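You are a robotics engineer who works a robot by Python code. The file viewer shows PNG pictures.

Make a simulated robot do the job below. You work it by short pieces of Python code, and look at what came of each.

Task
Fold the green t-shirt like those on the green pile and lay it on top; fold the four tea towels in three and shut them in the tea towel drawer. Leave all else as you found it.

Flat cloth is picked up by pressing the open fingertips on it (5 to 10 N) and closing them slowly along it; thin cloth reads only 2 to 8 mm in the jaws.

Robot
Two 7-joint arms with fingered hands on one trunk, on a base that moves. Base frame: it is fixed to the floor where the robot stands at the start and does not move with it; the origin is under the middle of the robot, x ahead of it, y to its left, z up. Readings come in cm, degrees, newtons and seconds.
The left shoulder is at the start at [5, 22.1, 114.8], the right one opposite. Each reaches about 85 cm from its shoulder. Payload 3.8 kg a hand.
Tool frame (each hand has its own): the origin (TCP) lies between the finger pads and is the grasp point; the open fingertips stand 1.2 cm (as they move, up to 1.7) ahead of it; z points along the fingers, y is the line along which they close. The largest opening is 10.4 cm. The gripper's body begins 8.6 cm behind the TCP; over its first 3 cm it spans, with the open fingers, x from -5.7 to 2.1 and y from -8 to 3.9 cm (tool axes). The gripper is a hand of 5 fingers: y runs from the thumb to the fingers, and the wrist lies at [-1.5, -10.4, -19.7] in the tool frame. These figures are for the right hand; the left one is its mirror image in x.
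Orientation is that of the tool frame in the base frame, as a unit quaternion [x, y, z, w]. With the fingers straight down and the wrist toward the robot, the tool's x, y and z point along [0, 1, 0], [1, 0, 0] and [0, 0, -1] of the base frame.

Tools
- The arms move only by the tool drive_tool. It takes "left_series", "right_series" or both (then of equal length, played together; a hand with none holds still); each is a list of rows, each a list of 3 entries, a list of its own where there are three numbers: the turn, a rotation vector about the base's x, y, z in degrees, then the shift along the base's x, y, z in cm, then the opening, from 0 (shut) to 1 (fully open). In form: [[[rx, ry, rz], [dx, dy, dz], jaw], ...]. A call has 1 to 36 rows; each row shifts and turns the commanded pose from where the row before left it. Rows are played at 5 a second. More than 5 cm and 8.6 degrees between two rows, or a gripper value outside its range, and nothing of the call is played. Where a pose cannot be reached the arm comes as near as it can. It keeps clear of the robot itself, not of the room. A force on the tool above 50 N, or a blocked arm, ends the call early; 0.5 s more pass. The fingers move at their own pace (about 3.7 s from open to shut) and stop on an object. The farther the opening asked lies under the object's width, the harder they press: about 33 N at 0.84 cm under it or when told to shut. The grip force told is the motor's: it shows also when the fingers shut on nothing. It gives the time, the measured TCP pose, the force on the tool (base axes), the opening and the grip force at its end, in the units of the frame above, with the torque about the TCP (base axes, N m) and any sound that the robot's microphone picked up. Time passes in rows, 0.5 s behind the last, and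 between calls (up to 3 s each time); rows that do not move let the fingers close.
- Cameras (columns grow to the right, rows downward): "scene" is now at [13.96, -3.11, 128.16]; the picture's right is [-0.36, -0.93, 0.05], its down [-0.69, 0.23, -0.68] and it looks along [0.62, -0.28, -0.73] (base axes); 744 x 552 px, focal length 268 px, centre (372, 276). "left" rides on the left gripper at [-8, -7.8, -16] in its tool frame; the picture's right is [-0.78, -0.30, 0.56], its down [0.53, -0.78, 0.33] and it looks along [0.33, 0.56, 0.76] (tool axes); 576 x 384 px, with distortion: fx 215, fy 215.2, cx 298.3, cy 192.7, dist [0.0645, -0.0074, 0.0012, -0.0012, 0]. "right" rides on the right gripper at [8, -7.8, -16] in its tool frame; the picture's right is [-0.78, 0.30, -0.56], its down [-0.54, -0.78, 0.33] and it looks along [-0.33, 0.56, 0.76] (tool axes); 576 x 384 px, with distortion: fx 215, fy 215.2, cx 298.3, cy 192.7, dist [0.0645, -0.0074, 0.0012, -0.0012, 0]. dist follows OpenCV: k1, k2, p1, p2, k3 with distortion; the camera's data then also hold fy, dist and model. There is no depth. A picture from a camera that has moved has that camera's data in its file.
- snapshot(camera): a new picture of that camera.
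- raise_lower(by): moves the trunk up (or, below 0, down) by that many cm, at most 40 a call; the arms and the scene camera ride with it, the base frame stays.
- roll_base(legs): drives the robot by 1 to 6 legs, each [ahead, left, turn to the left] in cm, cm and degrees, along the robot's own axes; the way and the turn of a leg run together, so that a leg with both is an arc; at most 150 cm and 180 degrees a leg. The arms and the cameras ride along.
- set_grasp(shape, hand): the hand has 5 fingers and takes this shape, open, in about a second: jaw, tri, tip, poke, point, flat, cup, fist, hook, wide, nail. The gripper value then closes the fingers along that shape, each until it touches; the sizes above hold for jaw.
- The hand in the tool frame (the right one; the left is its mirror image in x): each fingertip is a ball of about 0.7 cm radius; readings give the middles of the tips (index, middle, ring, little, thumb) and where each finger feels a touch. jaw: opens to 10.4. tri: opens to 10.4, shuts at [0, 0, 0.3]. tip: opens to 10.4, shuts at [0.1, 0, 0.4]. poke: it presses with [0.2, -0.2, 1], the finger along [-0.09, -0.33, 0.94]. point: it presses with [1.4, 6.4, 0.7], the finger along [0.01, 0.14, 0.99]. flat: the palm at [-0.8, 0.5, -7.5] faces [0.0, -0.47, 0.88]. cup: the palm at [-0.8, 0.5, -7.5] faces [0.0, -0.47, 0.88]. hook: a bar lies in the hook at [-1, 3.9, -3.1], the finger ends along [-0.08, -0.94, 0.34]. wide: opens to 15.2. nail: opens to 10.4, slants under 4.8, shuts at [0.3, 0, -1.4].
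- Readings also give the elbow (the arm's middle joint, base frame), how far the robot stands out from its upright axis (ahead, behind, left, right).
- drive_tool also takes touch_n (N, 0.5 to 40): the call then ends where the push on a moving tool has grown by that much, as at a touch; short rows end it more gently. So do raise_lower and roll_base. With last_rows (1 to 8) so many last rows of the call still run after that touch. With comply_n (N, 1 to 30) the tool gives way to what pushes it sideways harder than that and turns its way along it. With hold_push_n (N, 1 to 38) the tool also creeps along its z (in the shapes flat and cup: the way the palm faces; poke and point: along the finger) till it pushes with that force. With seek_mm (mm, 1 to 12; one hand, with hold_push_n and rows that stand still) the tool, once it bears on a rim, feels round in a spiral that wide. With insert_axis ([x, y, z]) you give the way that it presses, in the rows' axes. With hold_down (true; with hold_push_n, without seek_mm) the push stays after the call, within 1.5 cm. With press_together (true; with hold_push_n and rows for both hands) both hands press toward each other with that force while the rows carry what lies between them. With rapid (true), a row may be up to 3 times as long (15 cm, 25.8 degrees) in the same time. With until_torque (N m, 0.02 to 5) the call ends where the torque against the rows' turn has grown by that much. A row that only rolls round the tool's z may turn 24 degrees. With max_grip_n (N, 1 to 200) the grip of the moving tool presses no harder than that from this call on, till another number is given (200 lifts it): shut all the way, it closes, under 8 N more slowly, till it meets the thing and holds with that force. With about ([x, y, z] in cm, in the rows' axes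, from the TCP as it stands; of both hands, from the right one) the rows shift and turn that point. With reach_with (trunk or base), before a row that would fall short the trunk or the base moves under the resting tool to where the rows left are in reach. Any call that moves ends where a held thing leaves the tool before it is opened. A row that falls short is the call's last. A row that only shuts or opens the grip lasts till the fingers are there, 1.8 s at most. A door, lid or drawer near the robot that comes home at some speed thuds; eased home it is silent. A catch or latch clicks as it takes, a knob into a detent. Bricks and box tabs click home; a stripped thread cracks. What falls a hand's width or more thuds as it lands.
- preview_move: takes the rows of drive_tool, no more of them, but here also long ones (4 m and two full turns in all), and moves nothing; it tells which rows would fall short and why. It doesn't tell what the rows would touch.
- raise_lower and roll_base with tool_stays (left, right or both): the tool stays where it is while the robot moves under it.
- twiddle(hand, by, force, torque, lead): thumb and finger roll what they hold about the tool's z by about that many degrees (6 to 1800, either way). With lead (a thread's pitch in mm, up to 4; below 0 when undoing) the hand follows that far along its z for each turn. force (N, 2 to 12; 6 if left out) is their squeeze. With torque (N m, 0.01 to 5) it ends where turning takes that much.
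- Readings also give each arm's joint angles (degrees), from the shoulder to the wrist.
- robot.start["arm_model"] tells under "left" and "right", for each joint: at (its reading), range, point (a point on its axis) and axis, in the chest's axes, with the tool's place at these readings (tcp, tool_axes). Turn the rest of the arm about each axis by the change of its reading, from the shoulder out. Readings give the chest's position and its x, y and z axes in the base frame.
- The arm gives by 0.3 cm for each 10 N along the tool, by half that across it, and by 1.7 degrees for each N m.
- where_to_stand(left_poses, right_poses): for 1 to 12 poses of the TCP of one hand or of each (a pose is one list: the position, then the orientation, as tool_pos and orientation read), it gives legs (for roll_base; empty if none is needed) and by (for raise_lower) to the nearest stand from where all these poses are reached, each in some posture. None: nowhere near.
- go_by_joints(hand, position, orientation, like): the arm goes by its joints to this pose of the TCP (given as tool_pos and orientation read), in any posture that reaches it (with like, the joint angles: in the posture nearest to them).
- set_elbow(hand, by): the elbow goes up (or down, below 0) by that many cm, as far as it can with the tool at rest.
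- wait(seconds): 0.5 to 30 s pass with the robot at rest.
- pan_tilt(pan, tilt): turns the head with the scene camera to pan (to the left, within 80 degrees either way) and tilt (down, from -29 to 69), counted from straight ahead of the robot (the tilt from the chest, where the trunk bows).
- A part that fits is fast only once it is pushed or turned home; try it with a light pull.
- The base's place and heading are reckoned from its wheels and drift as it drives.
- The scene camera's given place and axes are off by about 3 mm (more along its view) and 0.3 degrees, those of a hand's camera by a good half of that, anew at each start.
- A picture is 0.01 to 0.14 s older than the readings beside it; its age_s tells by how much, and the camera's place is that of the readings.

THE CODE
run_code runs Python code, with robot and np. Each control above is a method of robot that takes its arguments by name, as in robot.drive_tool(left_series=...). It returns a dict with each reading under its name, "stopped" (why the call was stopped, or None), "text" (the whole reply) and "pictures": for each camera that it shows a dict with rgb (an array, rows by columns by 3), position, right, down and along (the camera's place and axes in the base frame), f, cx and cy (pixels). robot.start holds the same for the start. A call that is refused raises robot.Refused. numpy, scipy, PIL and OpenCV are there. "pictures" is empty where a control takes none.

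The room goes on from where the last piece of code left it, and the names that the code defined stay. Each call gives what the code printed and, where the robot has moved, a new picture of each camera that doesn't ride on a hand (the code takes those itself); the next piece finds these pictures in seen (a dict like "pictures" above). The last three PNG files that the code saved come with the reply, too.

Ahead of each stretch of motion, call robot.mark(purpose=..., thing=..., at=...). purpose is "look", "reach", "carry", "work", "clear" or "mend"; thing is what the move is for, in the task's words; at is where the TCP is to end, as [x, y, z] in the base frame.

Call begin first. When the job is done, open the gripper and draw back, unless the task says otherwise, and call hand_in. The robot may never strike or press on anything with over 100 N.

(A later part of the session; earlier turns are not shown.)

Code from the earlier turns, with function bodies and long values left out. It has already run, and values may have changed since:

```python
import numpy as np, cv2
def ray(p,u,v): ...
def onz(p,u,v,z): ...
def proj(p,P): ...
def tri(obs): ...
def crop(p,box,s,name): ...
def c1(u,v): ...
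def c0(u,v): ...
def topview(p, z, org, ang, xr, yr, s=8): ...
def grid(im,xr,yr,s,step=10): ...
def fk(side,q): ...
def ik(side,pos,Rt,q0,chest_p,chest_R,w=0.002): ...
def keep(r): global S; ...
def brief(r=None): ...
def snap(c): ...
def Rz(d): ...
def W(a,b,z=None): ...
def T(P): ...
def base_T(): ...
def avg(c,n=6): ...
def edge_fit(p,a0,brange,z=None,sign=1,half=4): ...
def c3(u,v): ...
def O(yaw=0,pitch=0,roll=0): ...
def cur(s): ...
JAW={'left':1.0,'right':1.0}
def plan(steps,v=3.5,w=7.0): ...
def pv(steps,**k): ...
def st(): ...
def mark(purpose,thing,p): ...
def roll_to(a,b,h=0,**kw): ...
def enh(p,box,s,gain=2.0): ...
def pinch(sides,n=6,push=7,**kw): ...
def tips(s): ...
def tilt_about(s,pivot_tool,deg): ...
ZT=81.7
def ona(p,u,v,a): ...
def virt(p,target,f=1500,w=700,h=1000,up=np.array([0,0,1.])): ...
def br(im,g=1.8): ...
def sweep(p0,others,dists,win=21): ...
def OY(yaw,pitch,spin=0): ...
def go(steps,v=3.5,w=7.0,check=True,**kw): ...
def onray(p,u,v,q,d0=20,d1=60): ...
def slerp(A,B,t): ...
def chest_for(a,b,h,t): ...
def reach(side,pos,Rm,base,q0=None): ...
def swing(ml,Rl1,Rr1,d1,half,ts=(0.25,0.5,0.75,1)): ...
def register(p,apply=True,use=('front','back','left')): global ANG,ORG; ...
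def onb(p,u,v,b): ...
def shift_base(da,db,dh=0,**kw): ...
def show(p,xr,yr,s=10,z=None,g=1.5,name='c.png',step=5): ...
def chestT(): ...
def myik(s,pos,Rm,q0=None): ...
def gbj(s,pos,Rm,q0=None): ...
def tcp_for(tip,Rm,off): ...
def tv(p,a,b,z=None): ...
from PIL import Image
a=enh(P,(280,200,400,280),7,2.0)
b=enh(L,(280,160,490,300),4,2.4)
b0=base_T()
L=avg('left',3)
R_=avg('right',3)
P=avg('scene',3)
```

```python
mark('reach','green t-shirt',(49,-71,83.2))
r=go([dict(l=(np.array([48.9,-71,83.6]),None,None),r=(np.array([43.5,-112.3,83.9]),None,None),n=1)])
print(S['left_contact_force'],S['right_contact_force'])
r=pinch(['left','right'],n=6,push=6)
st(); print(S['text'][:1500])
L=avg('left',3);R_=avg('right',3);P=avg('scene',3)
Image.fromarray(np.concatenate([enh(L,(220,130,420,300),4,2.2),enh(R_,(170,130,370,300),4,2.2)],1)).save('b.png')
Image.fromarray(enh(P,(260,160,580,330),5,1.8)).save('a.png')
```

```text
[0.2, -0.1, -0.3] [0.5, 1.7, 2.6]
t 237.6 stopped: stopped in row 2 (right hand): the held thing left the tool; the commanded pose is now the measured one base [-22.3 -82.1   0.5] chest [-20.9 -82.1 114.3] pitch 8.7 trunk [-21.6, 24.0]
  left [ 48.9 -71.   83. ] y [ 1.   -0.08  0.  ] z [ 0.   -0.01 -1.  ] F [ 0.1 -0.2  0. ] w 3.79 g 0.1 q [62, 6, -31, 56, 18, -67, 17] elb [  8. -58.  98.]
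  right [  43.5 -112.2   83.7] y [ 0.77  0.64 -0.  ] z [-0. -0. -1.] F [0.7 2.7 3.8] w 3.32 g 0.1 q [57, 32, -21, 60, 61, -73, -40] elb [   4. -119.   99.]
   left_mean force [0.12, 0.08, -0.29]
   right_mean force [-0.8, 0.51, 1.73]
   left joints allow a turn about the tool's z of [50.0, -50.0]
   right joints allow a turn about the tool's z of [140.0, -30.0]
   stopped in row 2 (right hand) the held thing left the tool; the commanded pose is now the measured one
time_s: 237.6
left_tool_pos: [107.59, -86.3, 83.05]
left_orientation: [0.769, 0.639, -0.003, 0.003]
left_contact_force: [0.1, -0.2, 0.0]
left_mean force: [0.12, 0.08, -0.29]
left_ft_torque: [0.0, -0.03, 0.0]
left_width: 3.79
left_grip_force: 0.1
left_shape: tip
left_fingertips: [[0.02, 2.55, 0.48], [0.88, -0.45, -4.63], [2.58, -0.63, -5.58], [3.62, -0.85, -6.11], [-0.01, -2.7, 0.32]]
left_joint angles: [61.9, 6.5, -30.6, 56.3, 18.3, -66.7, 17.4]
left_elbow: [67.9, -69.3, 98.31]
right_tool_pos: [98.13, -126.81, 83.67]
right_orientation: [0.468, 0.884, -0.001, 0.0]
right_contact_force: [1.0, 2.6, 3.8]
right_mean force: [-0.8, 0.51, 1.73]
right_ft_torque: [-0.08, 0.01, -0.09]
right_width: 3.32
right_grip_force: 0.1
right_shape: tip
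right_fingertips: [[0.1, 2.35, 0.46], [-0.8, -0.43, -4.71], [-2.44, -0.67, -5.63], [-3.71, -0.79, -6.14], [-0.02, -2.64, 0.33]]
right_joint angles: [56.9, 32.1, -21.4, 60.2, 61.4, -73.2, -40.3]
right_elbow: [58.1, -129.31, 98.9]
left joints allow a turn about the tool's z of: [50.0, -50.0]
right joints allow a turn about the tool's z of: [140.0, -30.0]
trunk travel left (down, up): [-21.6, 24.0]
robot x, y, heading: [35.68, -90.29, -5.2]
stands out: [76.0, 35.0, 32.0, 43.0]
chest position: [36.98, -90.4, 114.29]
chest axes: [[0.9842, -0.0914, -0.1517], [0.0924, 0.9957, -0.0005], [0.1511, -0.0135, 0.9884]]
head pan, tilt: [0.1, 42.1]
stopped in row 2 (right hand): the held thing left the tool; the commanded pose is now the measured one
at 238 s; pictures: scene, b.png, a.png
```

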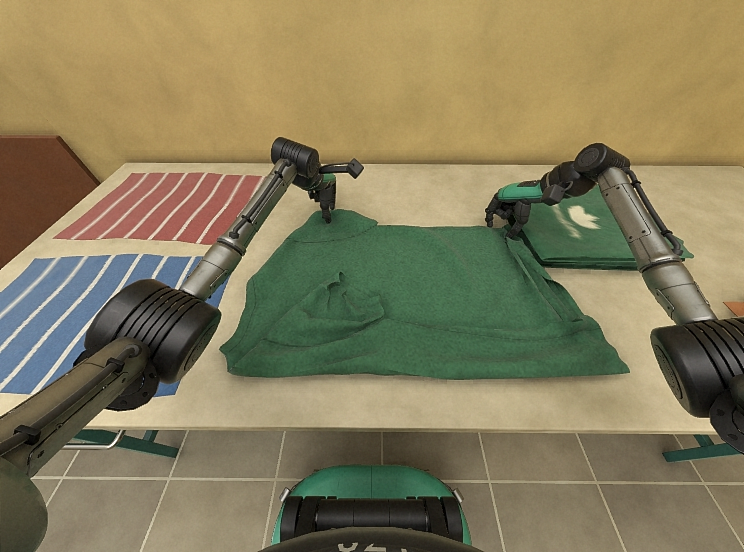

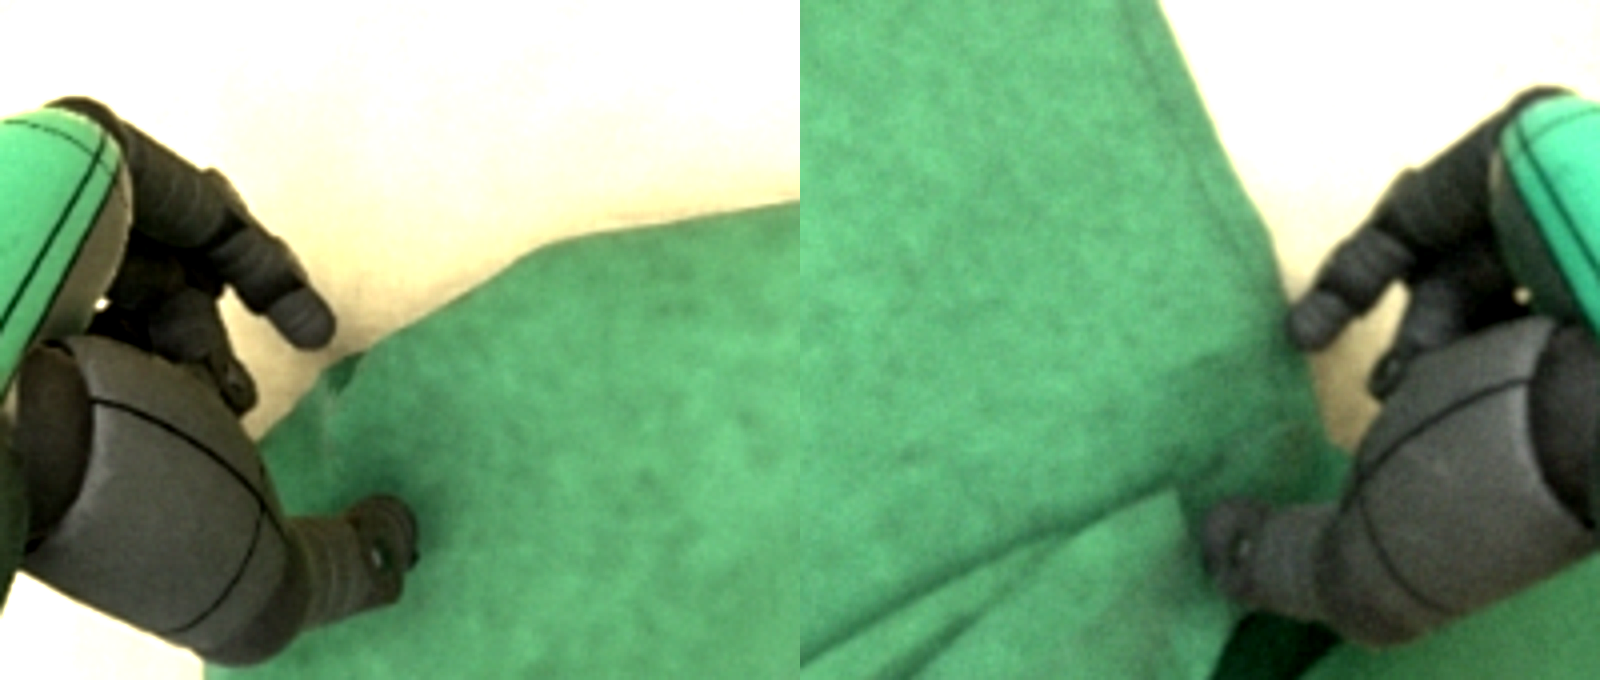

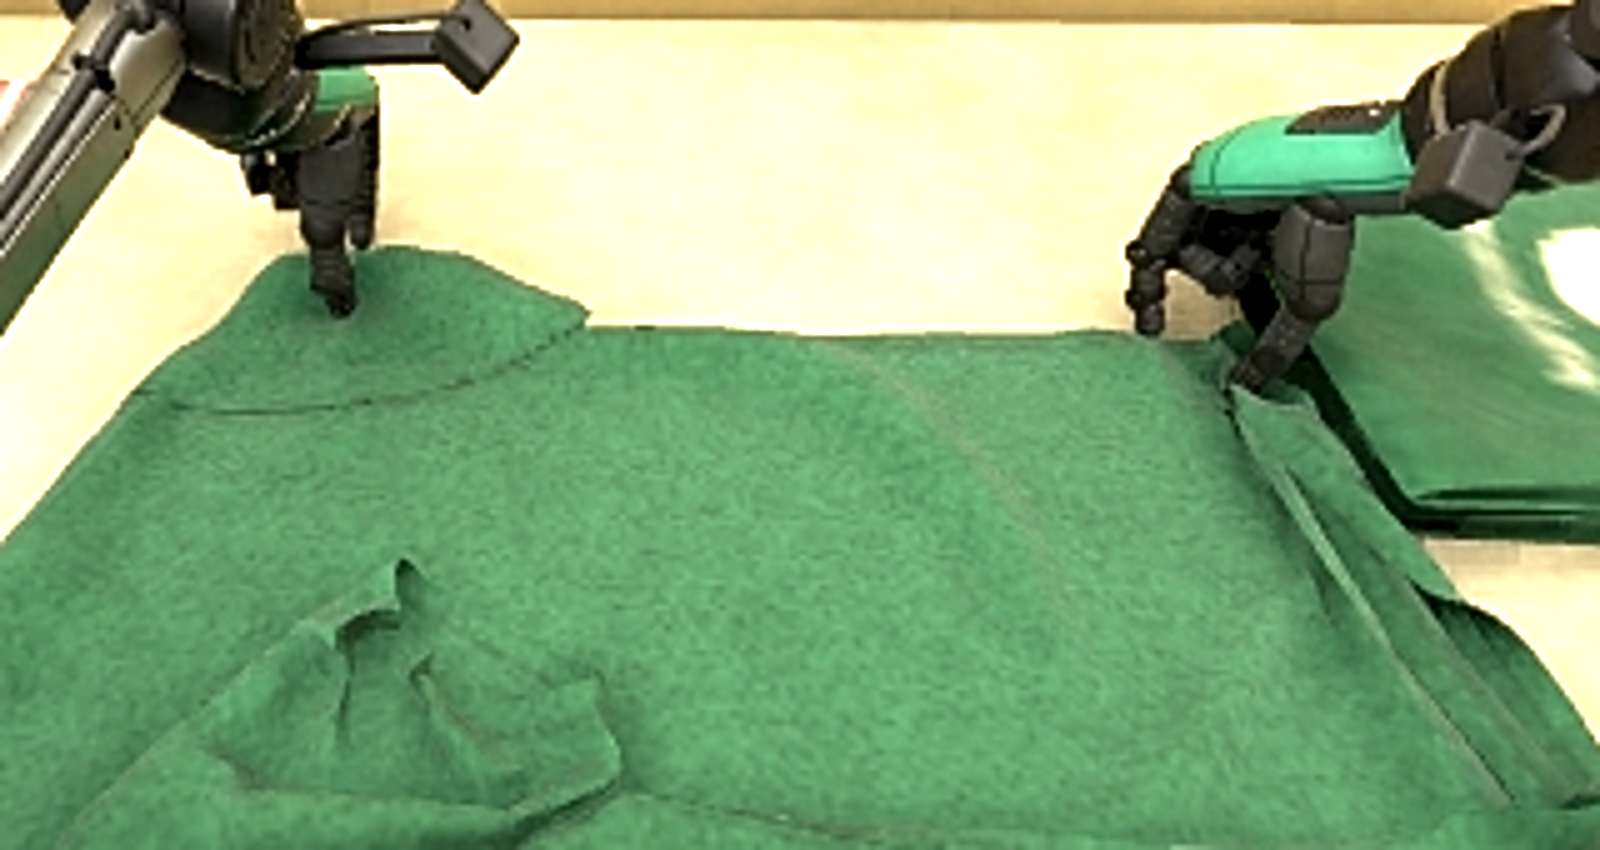

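```python
JAW['left']=0.36; JAW['right']=0.32
r=go([dict(l=(np.array([48.9,-71,82.7]),None,None),r=(np.array([43.5,-112.2,83.5]),None,None),n=1)])
print(S['left_contact_force'],S['right_contact_force'])
r=pinch(['left','right'],n=5,push=6)
st()
L=avg('left',3);R_=avg('right',3);P=avg('scene',3)
Image.fromarray(np.concatenate([enh(L,(220,130,420,300),4,2.2),enh(R_,(170,130,370,300),4,2.2)],1)).save('b.png')
Image.fromarray(enh(P,(260,160,580,330),5,1.8)).save('a.png')
```

```text
[0.5, 0.3, 2.2] [-1.6, 0.6, 4.2]
t 242.1 stopped: None base [-22.3 -82.1   0.5] chest [-21.2 -82.1 114.3] pitch 8.6 trunk [-21.6, 24.0]
  left [ 48.8 -71.1  82.7] y [ 1.   -0.09  0.01] z [ 0.01 -0.01 -1.  ] F [-0.8 -0.2  6.6] w 0.74 g 33.4 q [62, 6, -31, 56, 18, -66, 18] elb [  8. -58.  98.]
  right [  43.4 -112.3   83.6] y [0.77 0.64 0.  ] z [ 0. -0. -1.] F [-0.2  0.7  6.3] w 0.34 g 18.1 q [56, 32, -21, 60, 62, -73, -40] elb [   4. -119.   99.]
   left_mean force [-0.76, -0.25, 5.27]
   right_mean force [-0.91, 0.58, 5.76]
   left joints allow a turn about the tool's z of [50.0, -50.0]
   right joints allow a turn about the tool's z of [140.0, -30.0]
at 242 s; pictures: scene, b.png, a.png
```

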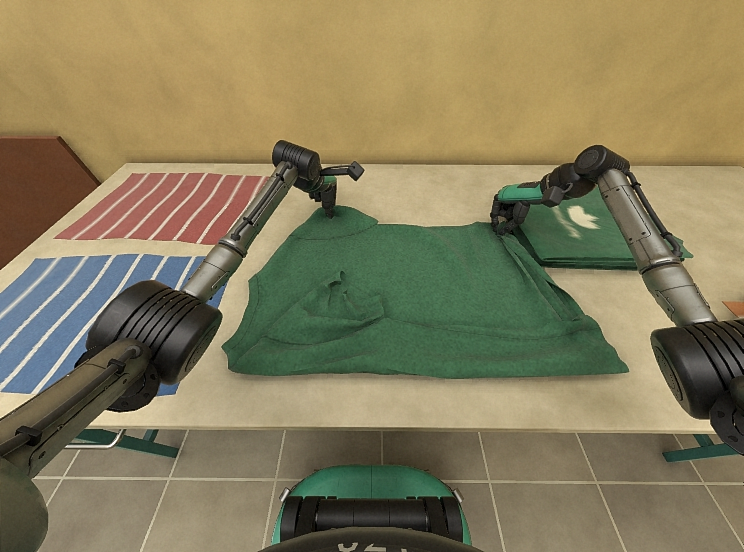

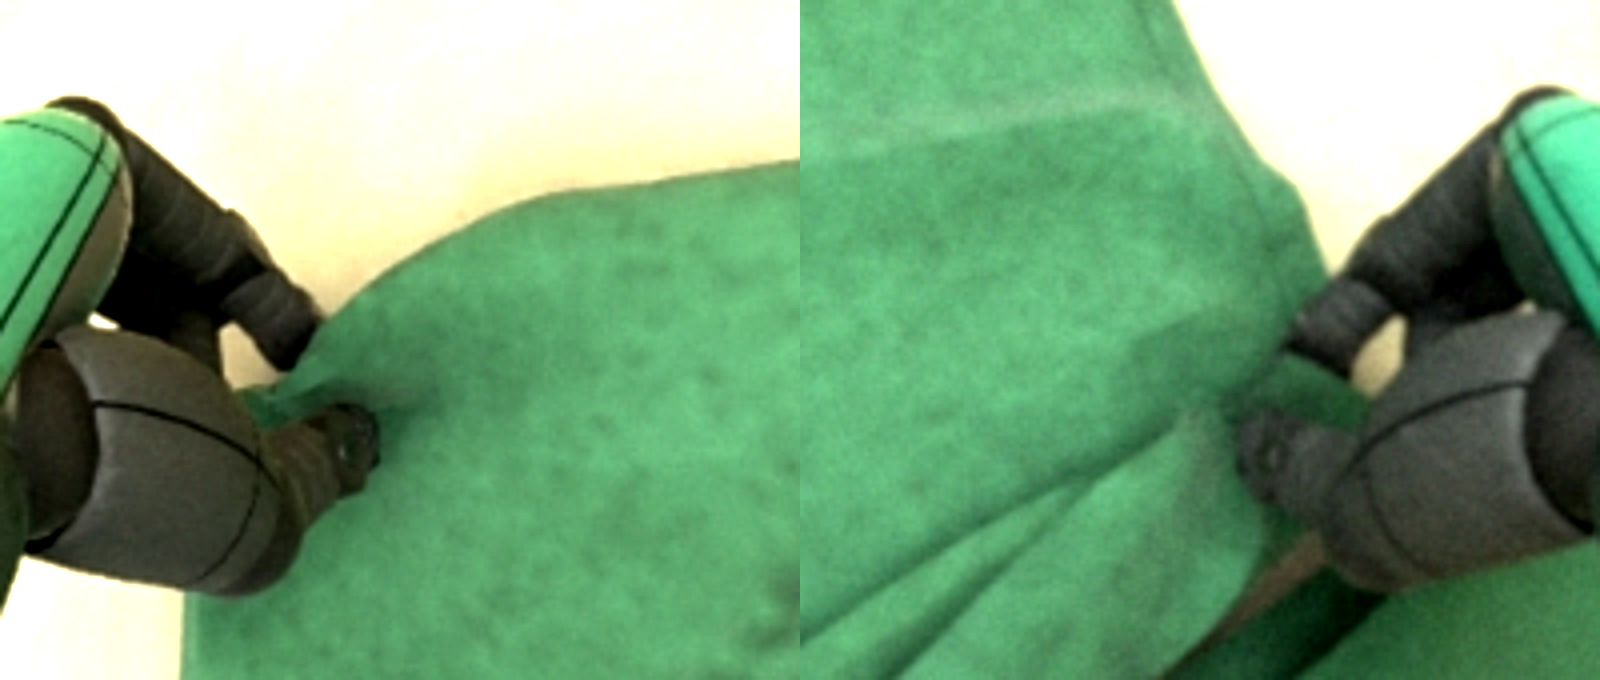

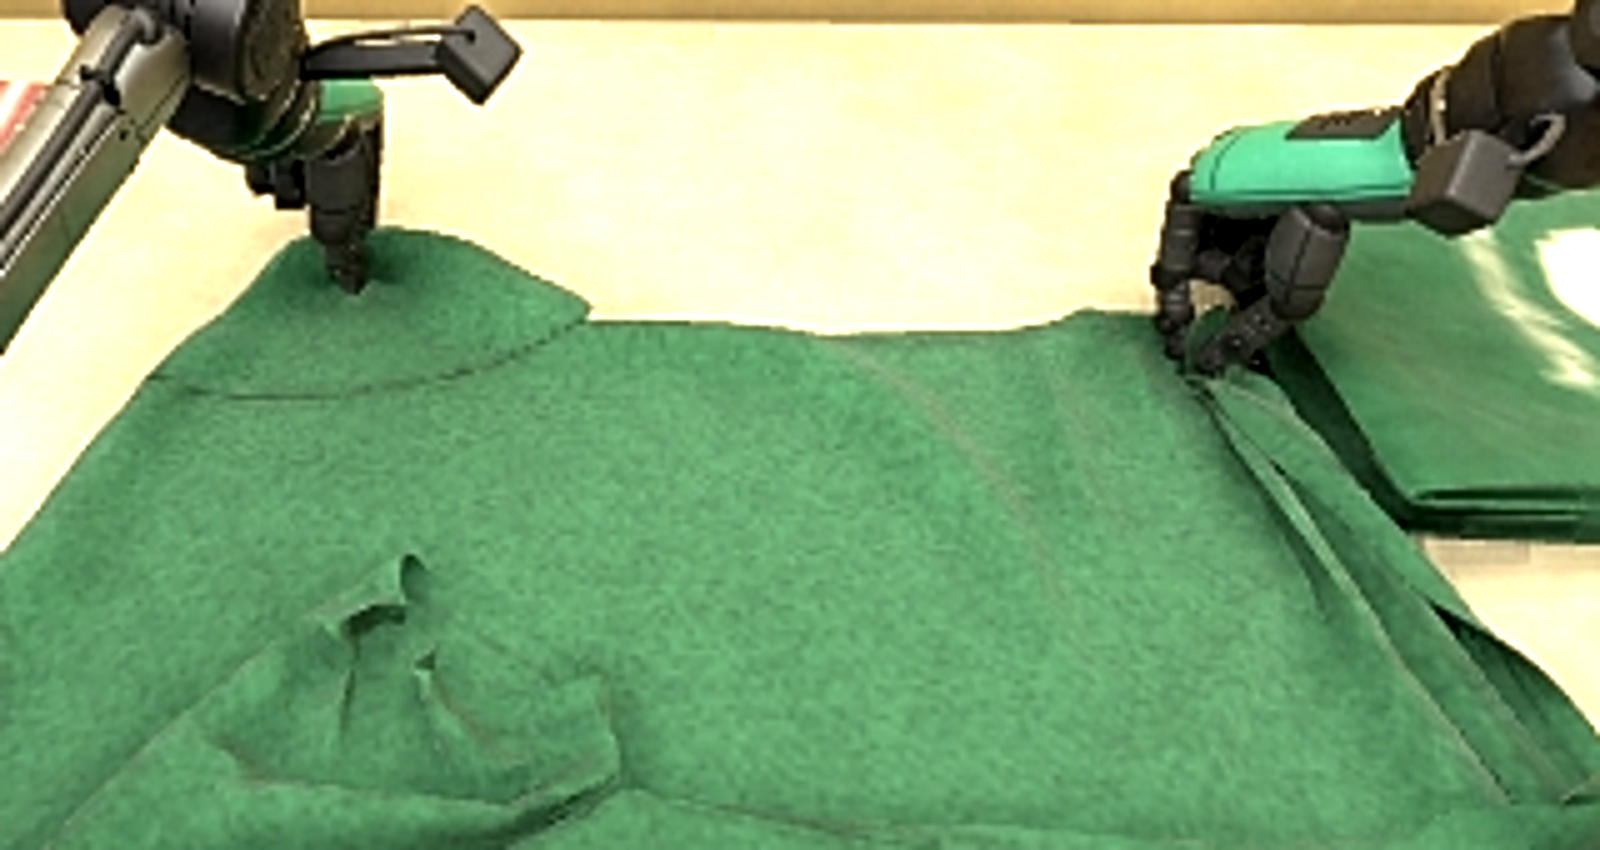

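```python
mark('work','green t-shirt',(36,-71,95))
steps=[dict(l=(np.array([47.8,-71,87.0]),None,None),r=(np.array([42.6,-112.4,86.6]),None,None),v=2.0),
 dict(l=(np.array([43.5,-71,92.5]),None,None),r=(np.array([39.8,-112.8,89.6]),OY(35,0),None),v=2.5),
 dict(l=(np.array([36,-71,95.5]),None,None),r=(np.array([35.0,-113.5,91.0]),OY(25,0),None),v=2.5)]
r=go(steps); st()
L=avg('left',3);R_=avg('right',3);P=avg('scene',3)
Image.fromarray(np.concatenate([enh(L,(100,60,500,384),2,2.0),enh(R_,(100,60,500,384),2,2.0)],1)).save('b.png')
Image.fromarray(enh(P,(200,120,660,400),3.4,1.8)).save('a.png')
```

```text
t 244.6 stopped: None base [-22.3 -82.1   0.5] chest [-21.  -82.1 114.3] pitch 8.7 trunk [-21.6, 24.0]
  left [ 36.  -70.9  95. ] y [ 1.   -0.08  0.01] z [ 0.   -0.01 -1.  ] F [-0.1 -0.1 -0.8] w 0.73 g 32.6 q [54, 19, -30, 102, 24, -97, 29] elb [  4. -52.  96.]
  right [  35.  -113.5   90.6] y [ 0.91  0.42 -0.  ] z [-0.  0. -1.] F [-0.1  1.5 -0.5] w 0.25 g 18.4 q [40, 46, -12, 96, 59, -80, -10] elb [  -4. -125.   97.]
   left joints allow a turn about the tool's z of [130.0, -40.0]
   right joints allow a turn about the tool's z of [90.0, -100.0]
at 245 s; pictures: scene, b.png, a.png
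```

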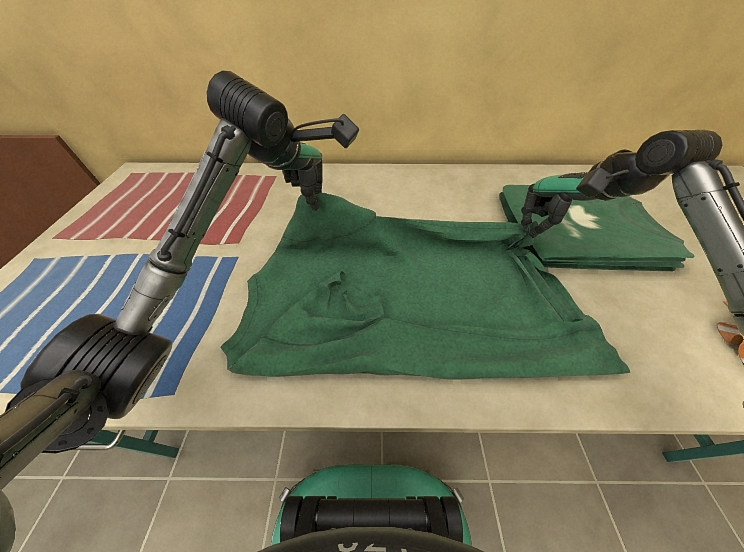

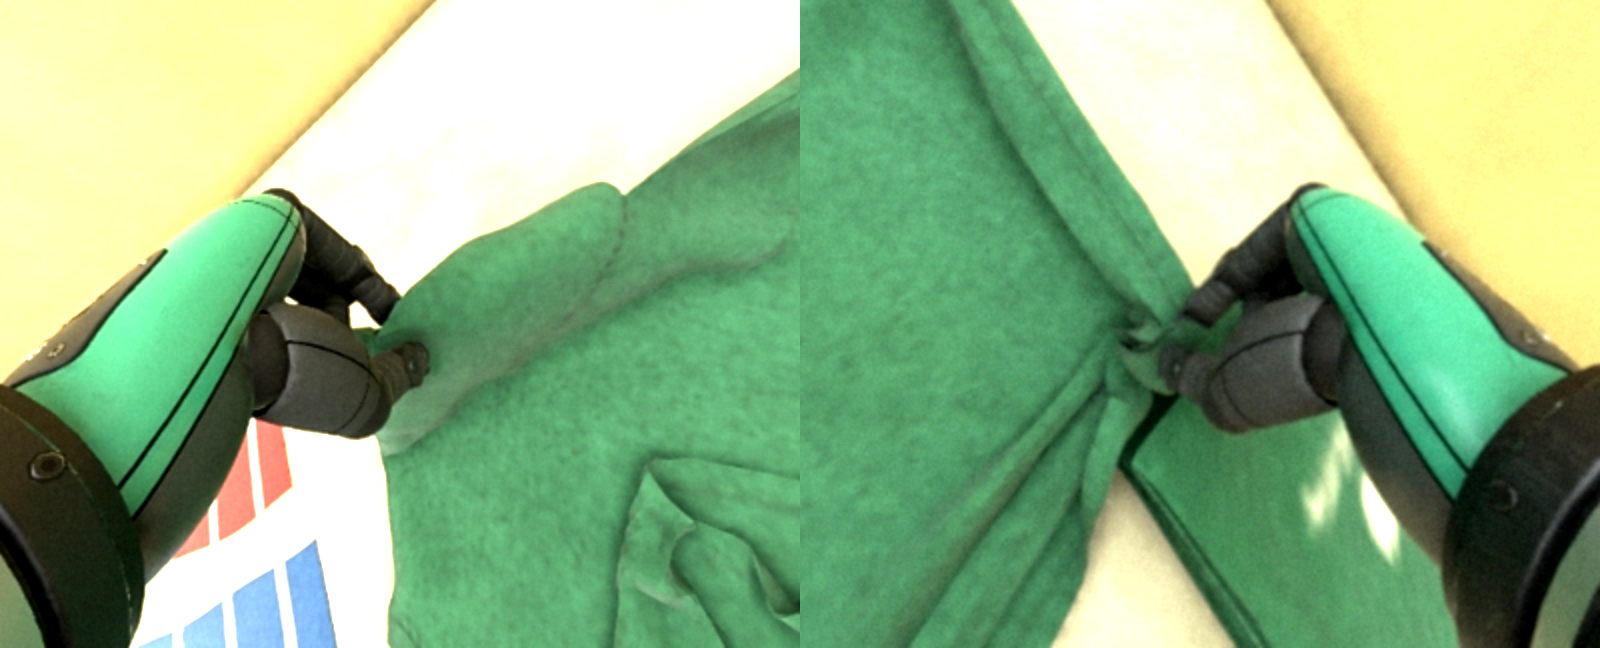

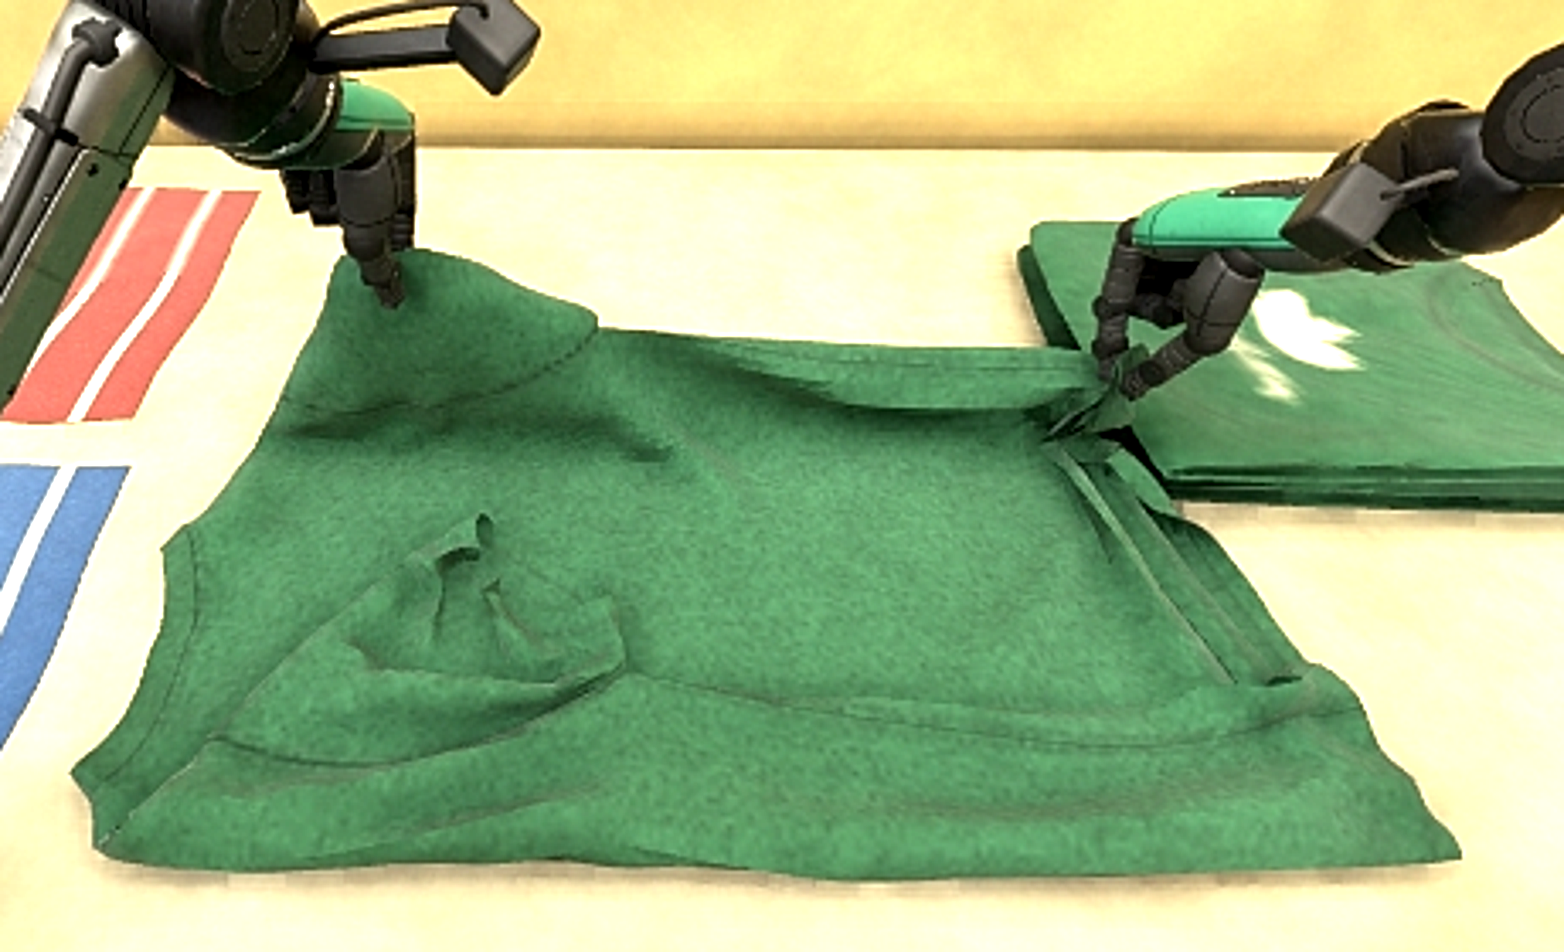

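```python
mark('work','green t-shirt',(22,-70,87))
steps=[dict(l=(np.array([28.5,-70.3,93.0]),None,None),r=(np.array([30.5,-114.5,89.5]),OY(18,0),None),v=2.5),
 dict(l=(np.array([22.5,-69.8,88.0]),None,None),r=(np.array([26.5,-115.5,86.3]),OY(12,0),None),v=2.5)]
r=go(steps); st()
L=avg('left',3);R_=avg('right',3);P=avg('scene',3)
Image.fromarray(np.concatenate([enh(L,(100,0,576,384),1.7,2.0),enh(R_,(0,0,476,384),1.7,2.0)],1)).save('b.png')
Image.fromarray(enh(P,(200,120,660,400),3.4,1.8)).save('a.png')
show(P,(0,55),(-135,-45),14,z=ZT+1)
```

```text
t 247.2 stopped: None base [-22.3 -82.1   0.5] chest [-21.  -82.1 114.3] pitch 8.7 trunk [-21.6, 24.0]
  left [ 22.5 -69.8  88. ] y [ 1.   -0.09  0.  ] z [ 0.   -0.01 -1.  ] F [ 0.  -0.1 -0.7] w 0.73 g 33.3 q [29, 31, -30, 132, 20, -98, 38] elb [ -6. -46.  90.]
  right [  26.4 -115.5   86.3] y [ 0.98  0.2  -0.  ] z [-0. -0. -1.] F [-0.1  0.6 -0.1] w 0.17 g 17.6 q [9, 52, 5, 117, 52, -74, 8] elb [ -14. -127.   96.]
   left joints allow a turn about the tool's z of [230.0, -30.0]
   right joints allow a turn about the tool's z of [70.0, -180.0]
at 247 s; pictures: scene, b.png, a.png, c.png
```

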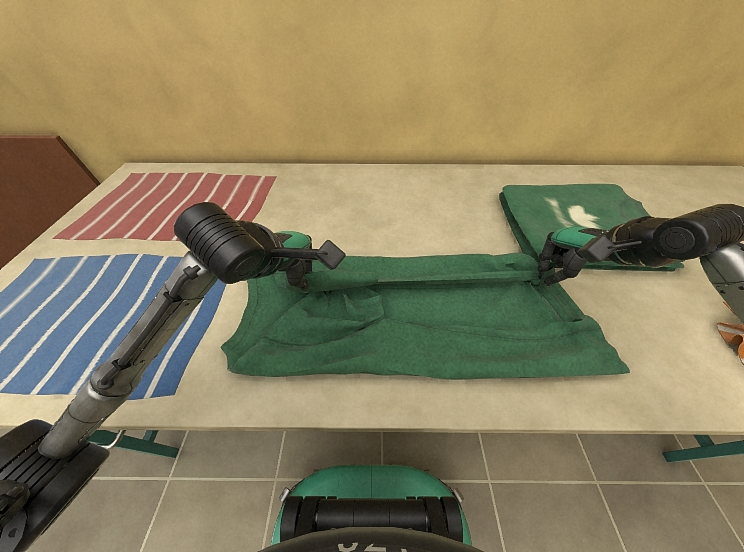

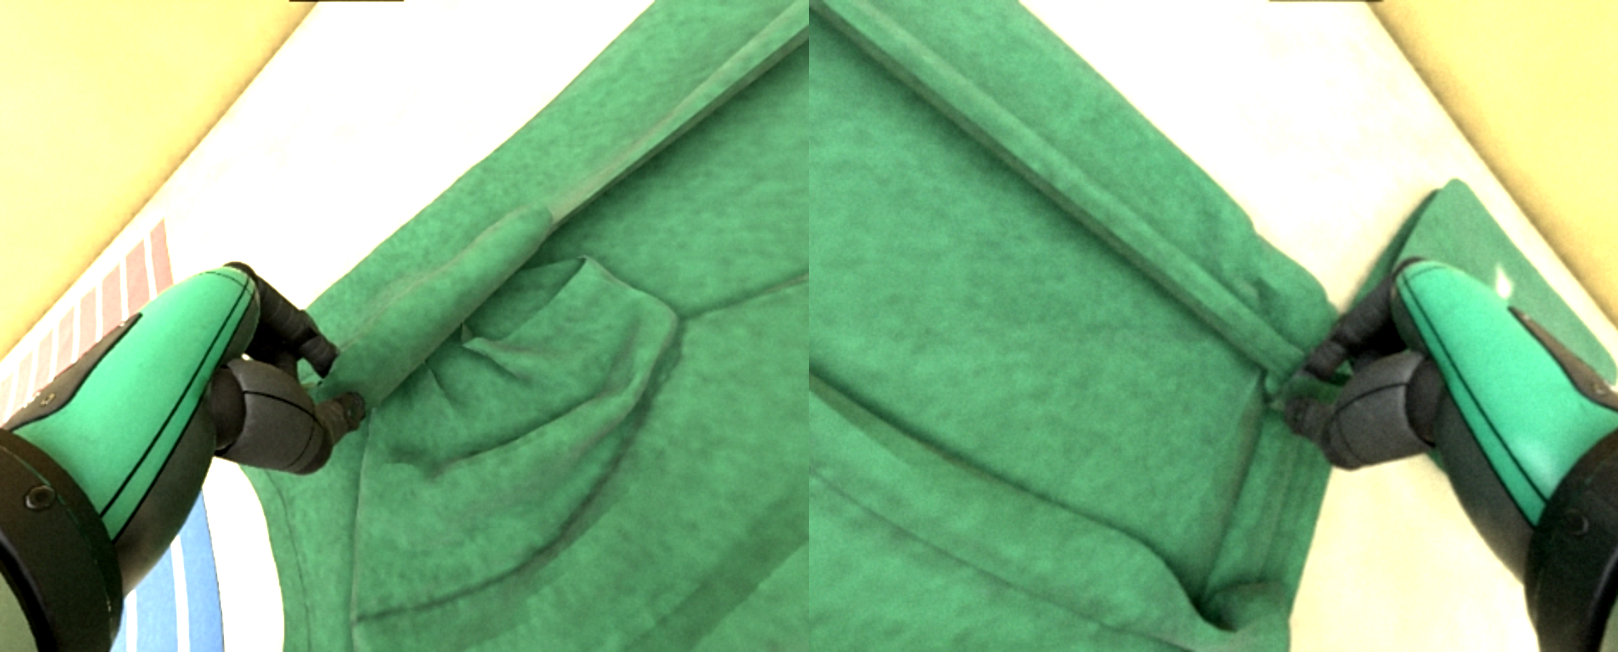

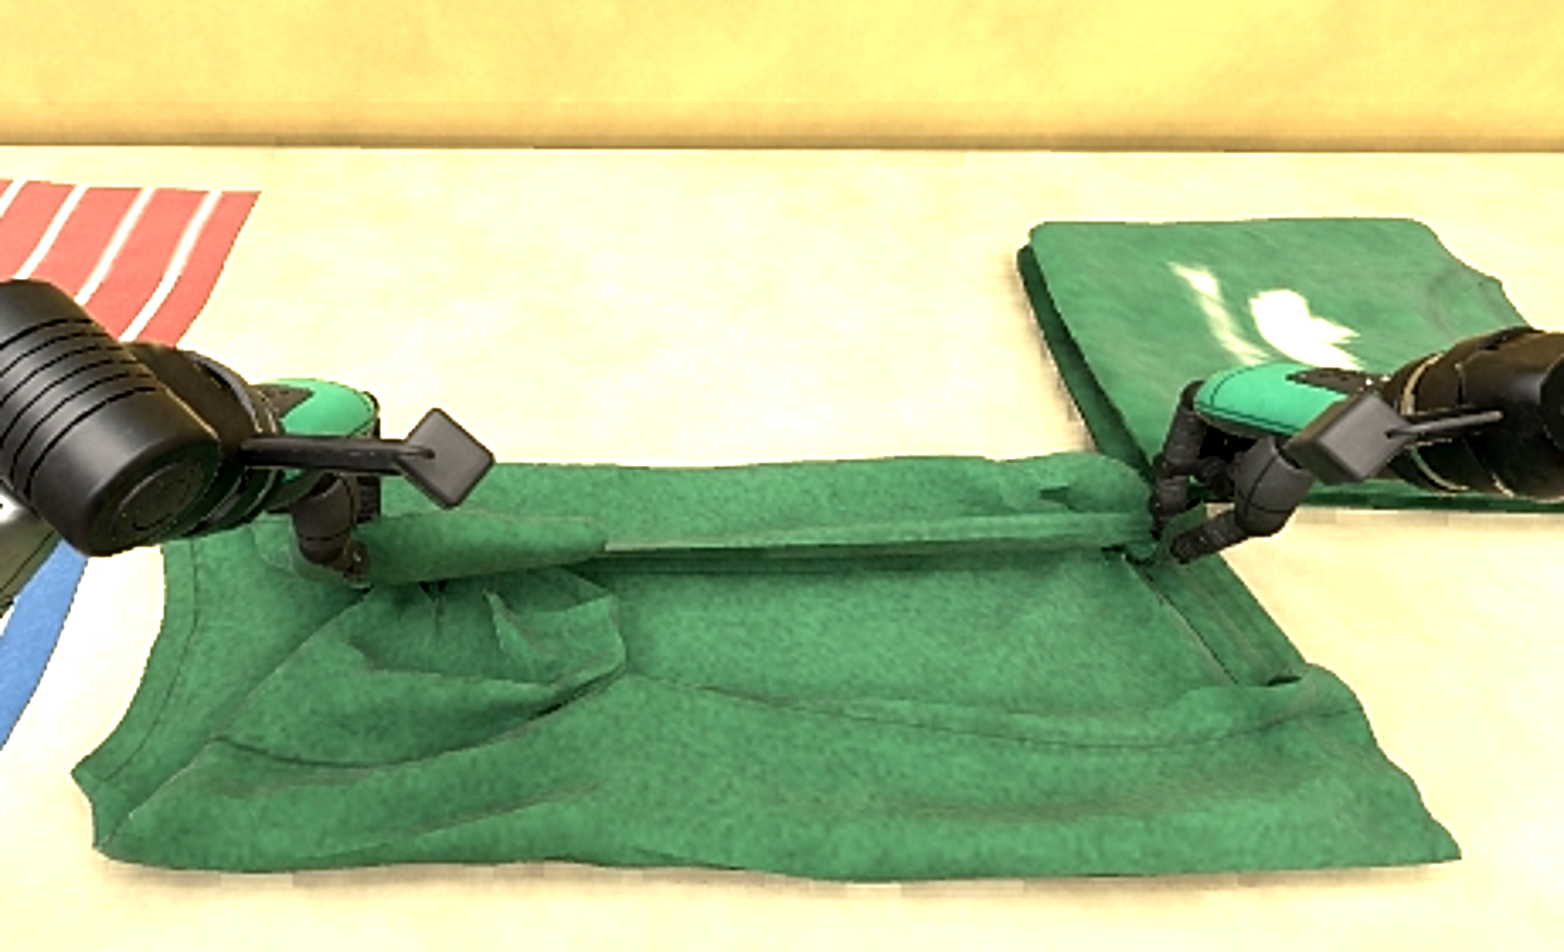

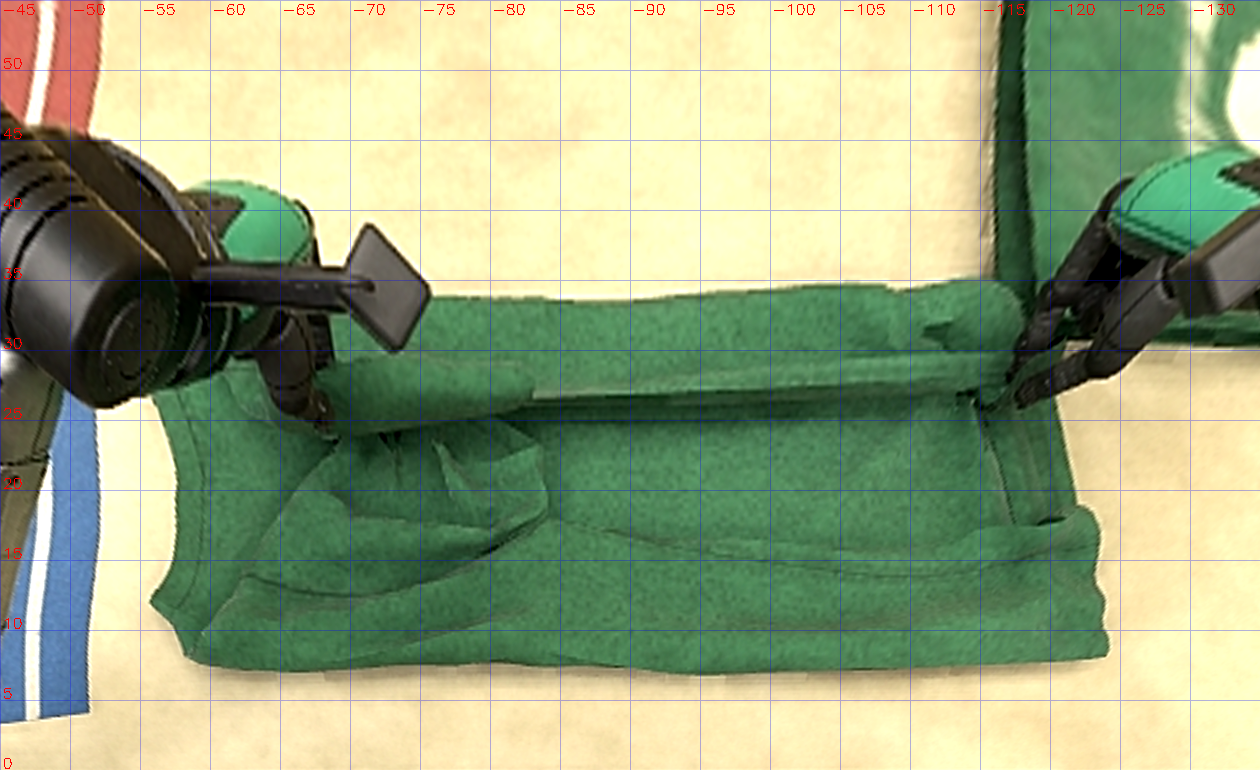

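```python
mark('work','green t-shirt',(21.8,-70,85.3))
r=go([dict(l=(np.array([21.6,-70,85.4]),OY(-5,22),None),r=(np.array([25.2,-115.6,84.8]),OY(12,22),None),v=1.5)]); st()
mark('clear','green t-shirt',(19,-70,93))
r=go([dict(l=(None,None,0.3),r=(None,None,0.3),n=3),
      dict(l=(np.array([19.5,-70,89]),None,0.35),r=(np.array([23.3,-115.6,88.5]),None,0.35),v=1.5),
      dict(l=(np.array([19,-68,95]),OY(-10,10),0.5),r=(np.array([23,-116,94]),OY(15,10),0.5),v=3)]); st()
L=avg('left',3);R_=avg('right',3);P=avg('scene',3)
Image.fromarray(np.concatenate([enh(L,(100,0,576,384),1.7,2.0),enh(R_,(0,0,476,384),1.7,2.0)],1)).save('b.png')
Image.fromarray(enh(P,(200,120,660,400),3.4,1.8)).save('a.png')
show(P,(0,55),(-135,-45),14,z=ZT+1)
```

```text
t 248.6 stopped: None base [-22.3 -82.1   0.5] chest [-21.  -82.1 114.3] pitch 8.7 trunk [-21.6, 24.0]
  left [ 21.6 -70.   85.4] y [ 0.92 -0.08  0.37] z [ 0.37 -0.03 -0.93] F [-0.1 -0.  -0.8] w 0.71 g 32.8 q [9, 40, -34, 140, -9, -71, 49] elb [-15. -42.  90.]
  right [  25.3 -115.6   84.8] y [0.91 0.19 0.37] z [ 0.36  0.08 -0.93] F [-0.3  0.9  0.5] w 0.17 g 17.5 q [-15, 39, 21, 125, 49, -47, -4] elb [ -23. -124.   92.]
   left joints allow a turn about the tool's z of [290.0, -90.0]
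   right joints allow a turn about the tool's z of [140.0, -200.0]
Traceback (most recent call last):
  File "code88", line 4, in <module>
    r=go([dict(l=(None,None,0.3),r=(None,None,0.3),n=3),
  File "code33", line 10, in go
    if 'every row is in reach' not in t: raise RuntimeError(t[:700])
                                         ^^^^^^^^^^^^^^^^^^^^^^^^^^^
RuntimeError: left hand would fall short: row 5, 6, 7, 8, 9 (row 5: joint 4 at its end (1 is at the shoulder); short by 0.4 cm and 0.0 degrees; the last pose is in reach with the trunk moved by 5.0 cm; with reach_with the robot looks for a place from which the rows are in reach)
left fingertips at the last pose, as now bent (base frame): [[79.1, -80.7, 94.9], [77.2, -79.3, 100.8], [77.4, -77.5, 101.5], [77.5, -76.3, 101.8], [77.7, -80.2, 94.8]]
right fingertips at the last pose, as now bent (base frame): [[77.8, -128.2, 93.7], [76.2, -129.5, 99.8], [76.2, -131.2, 100.4], [76.2, -132.4, 100.8], [76.5, -128.7, 93.6]]
at 249 s; pictures: scene
```

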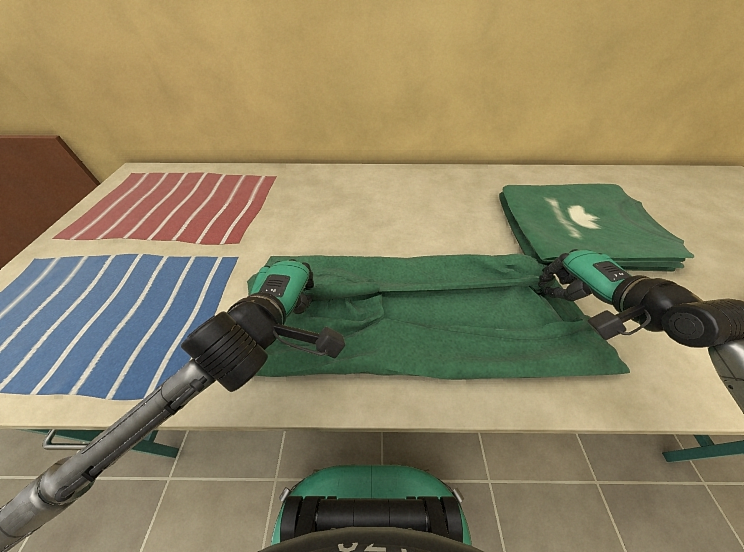

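```python
mark('clear','green t-shirt',(20,-70,97))
r=go([dict(l=(None,None,0.3),r=(None,None,0.3),n=3),dict(l=(None,None,0.3),r=(None,None,0.3),n=2)])
keep(robot.raise_lower(by=12)); st()
L=avg('left',3);R_=avg('right',3);P=avg('scene',3)
Image.fromarray(np.concatenate([enh(L,(100,0,576,384),1.7,2.0),enh(R_,(0,0,476,384),1.7,2.0)],1)).save('b.png')
Image.fromarray(enh(P,(200,160,660,440),3.4,1.8)).save('a.png')
show(P,(0,55),(-135,-45),14,z=ZT+1)
```

```text
t 252.8 stopped: None base [-22.3 -82.1   0.5] chest [-24.2 -82.2 126.5] pitch 2.3 trunk [-33.6, 12.0]
  left [ 21.7 -70.   97.3] y [ 0.92 -0.08  0.37] z [ 0.37 -0.03 -0.93] F [ 0.1  0.2 -0.5] w 3.22 g 0.0 q [-2, 24, -24, 134, -9, -66, 32] elb [-20. -49.  99.]
  right [  25.3 -115.6   96.6] y [0.91 0.2  0.38] z [ 0.37  0.08 -0.93] F [-0.6  0.1  0.1] w 3.07 g 0.1 q [-16, 44, 14, 119, 47, -43, 0] elb [ -23. -125.  106.]
at 253 s; pictures: scene, b.png, a.png, c.png
```

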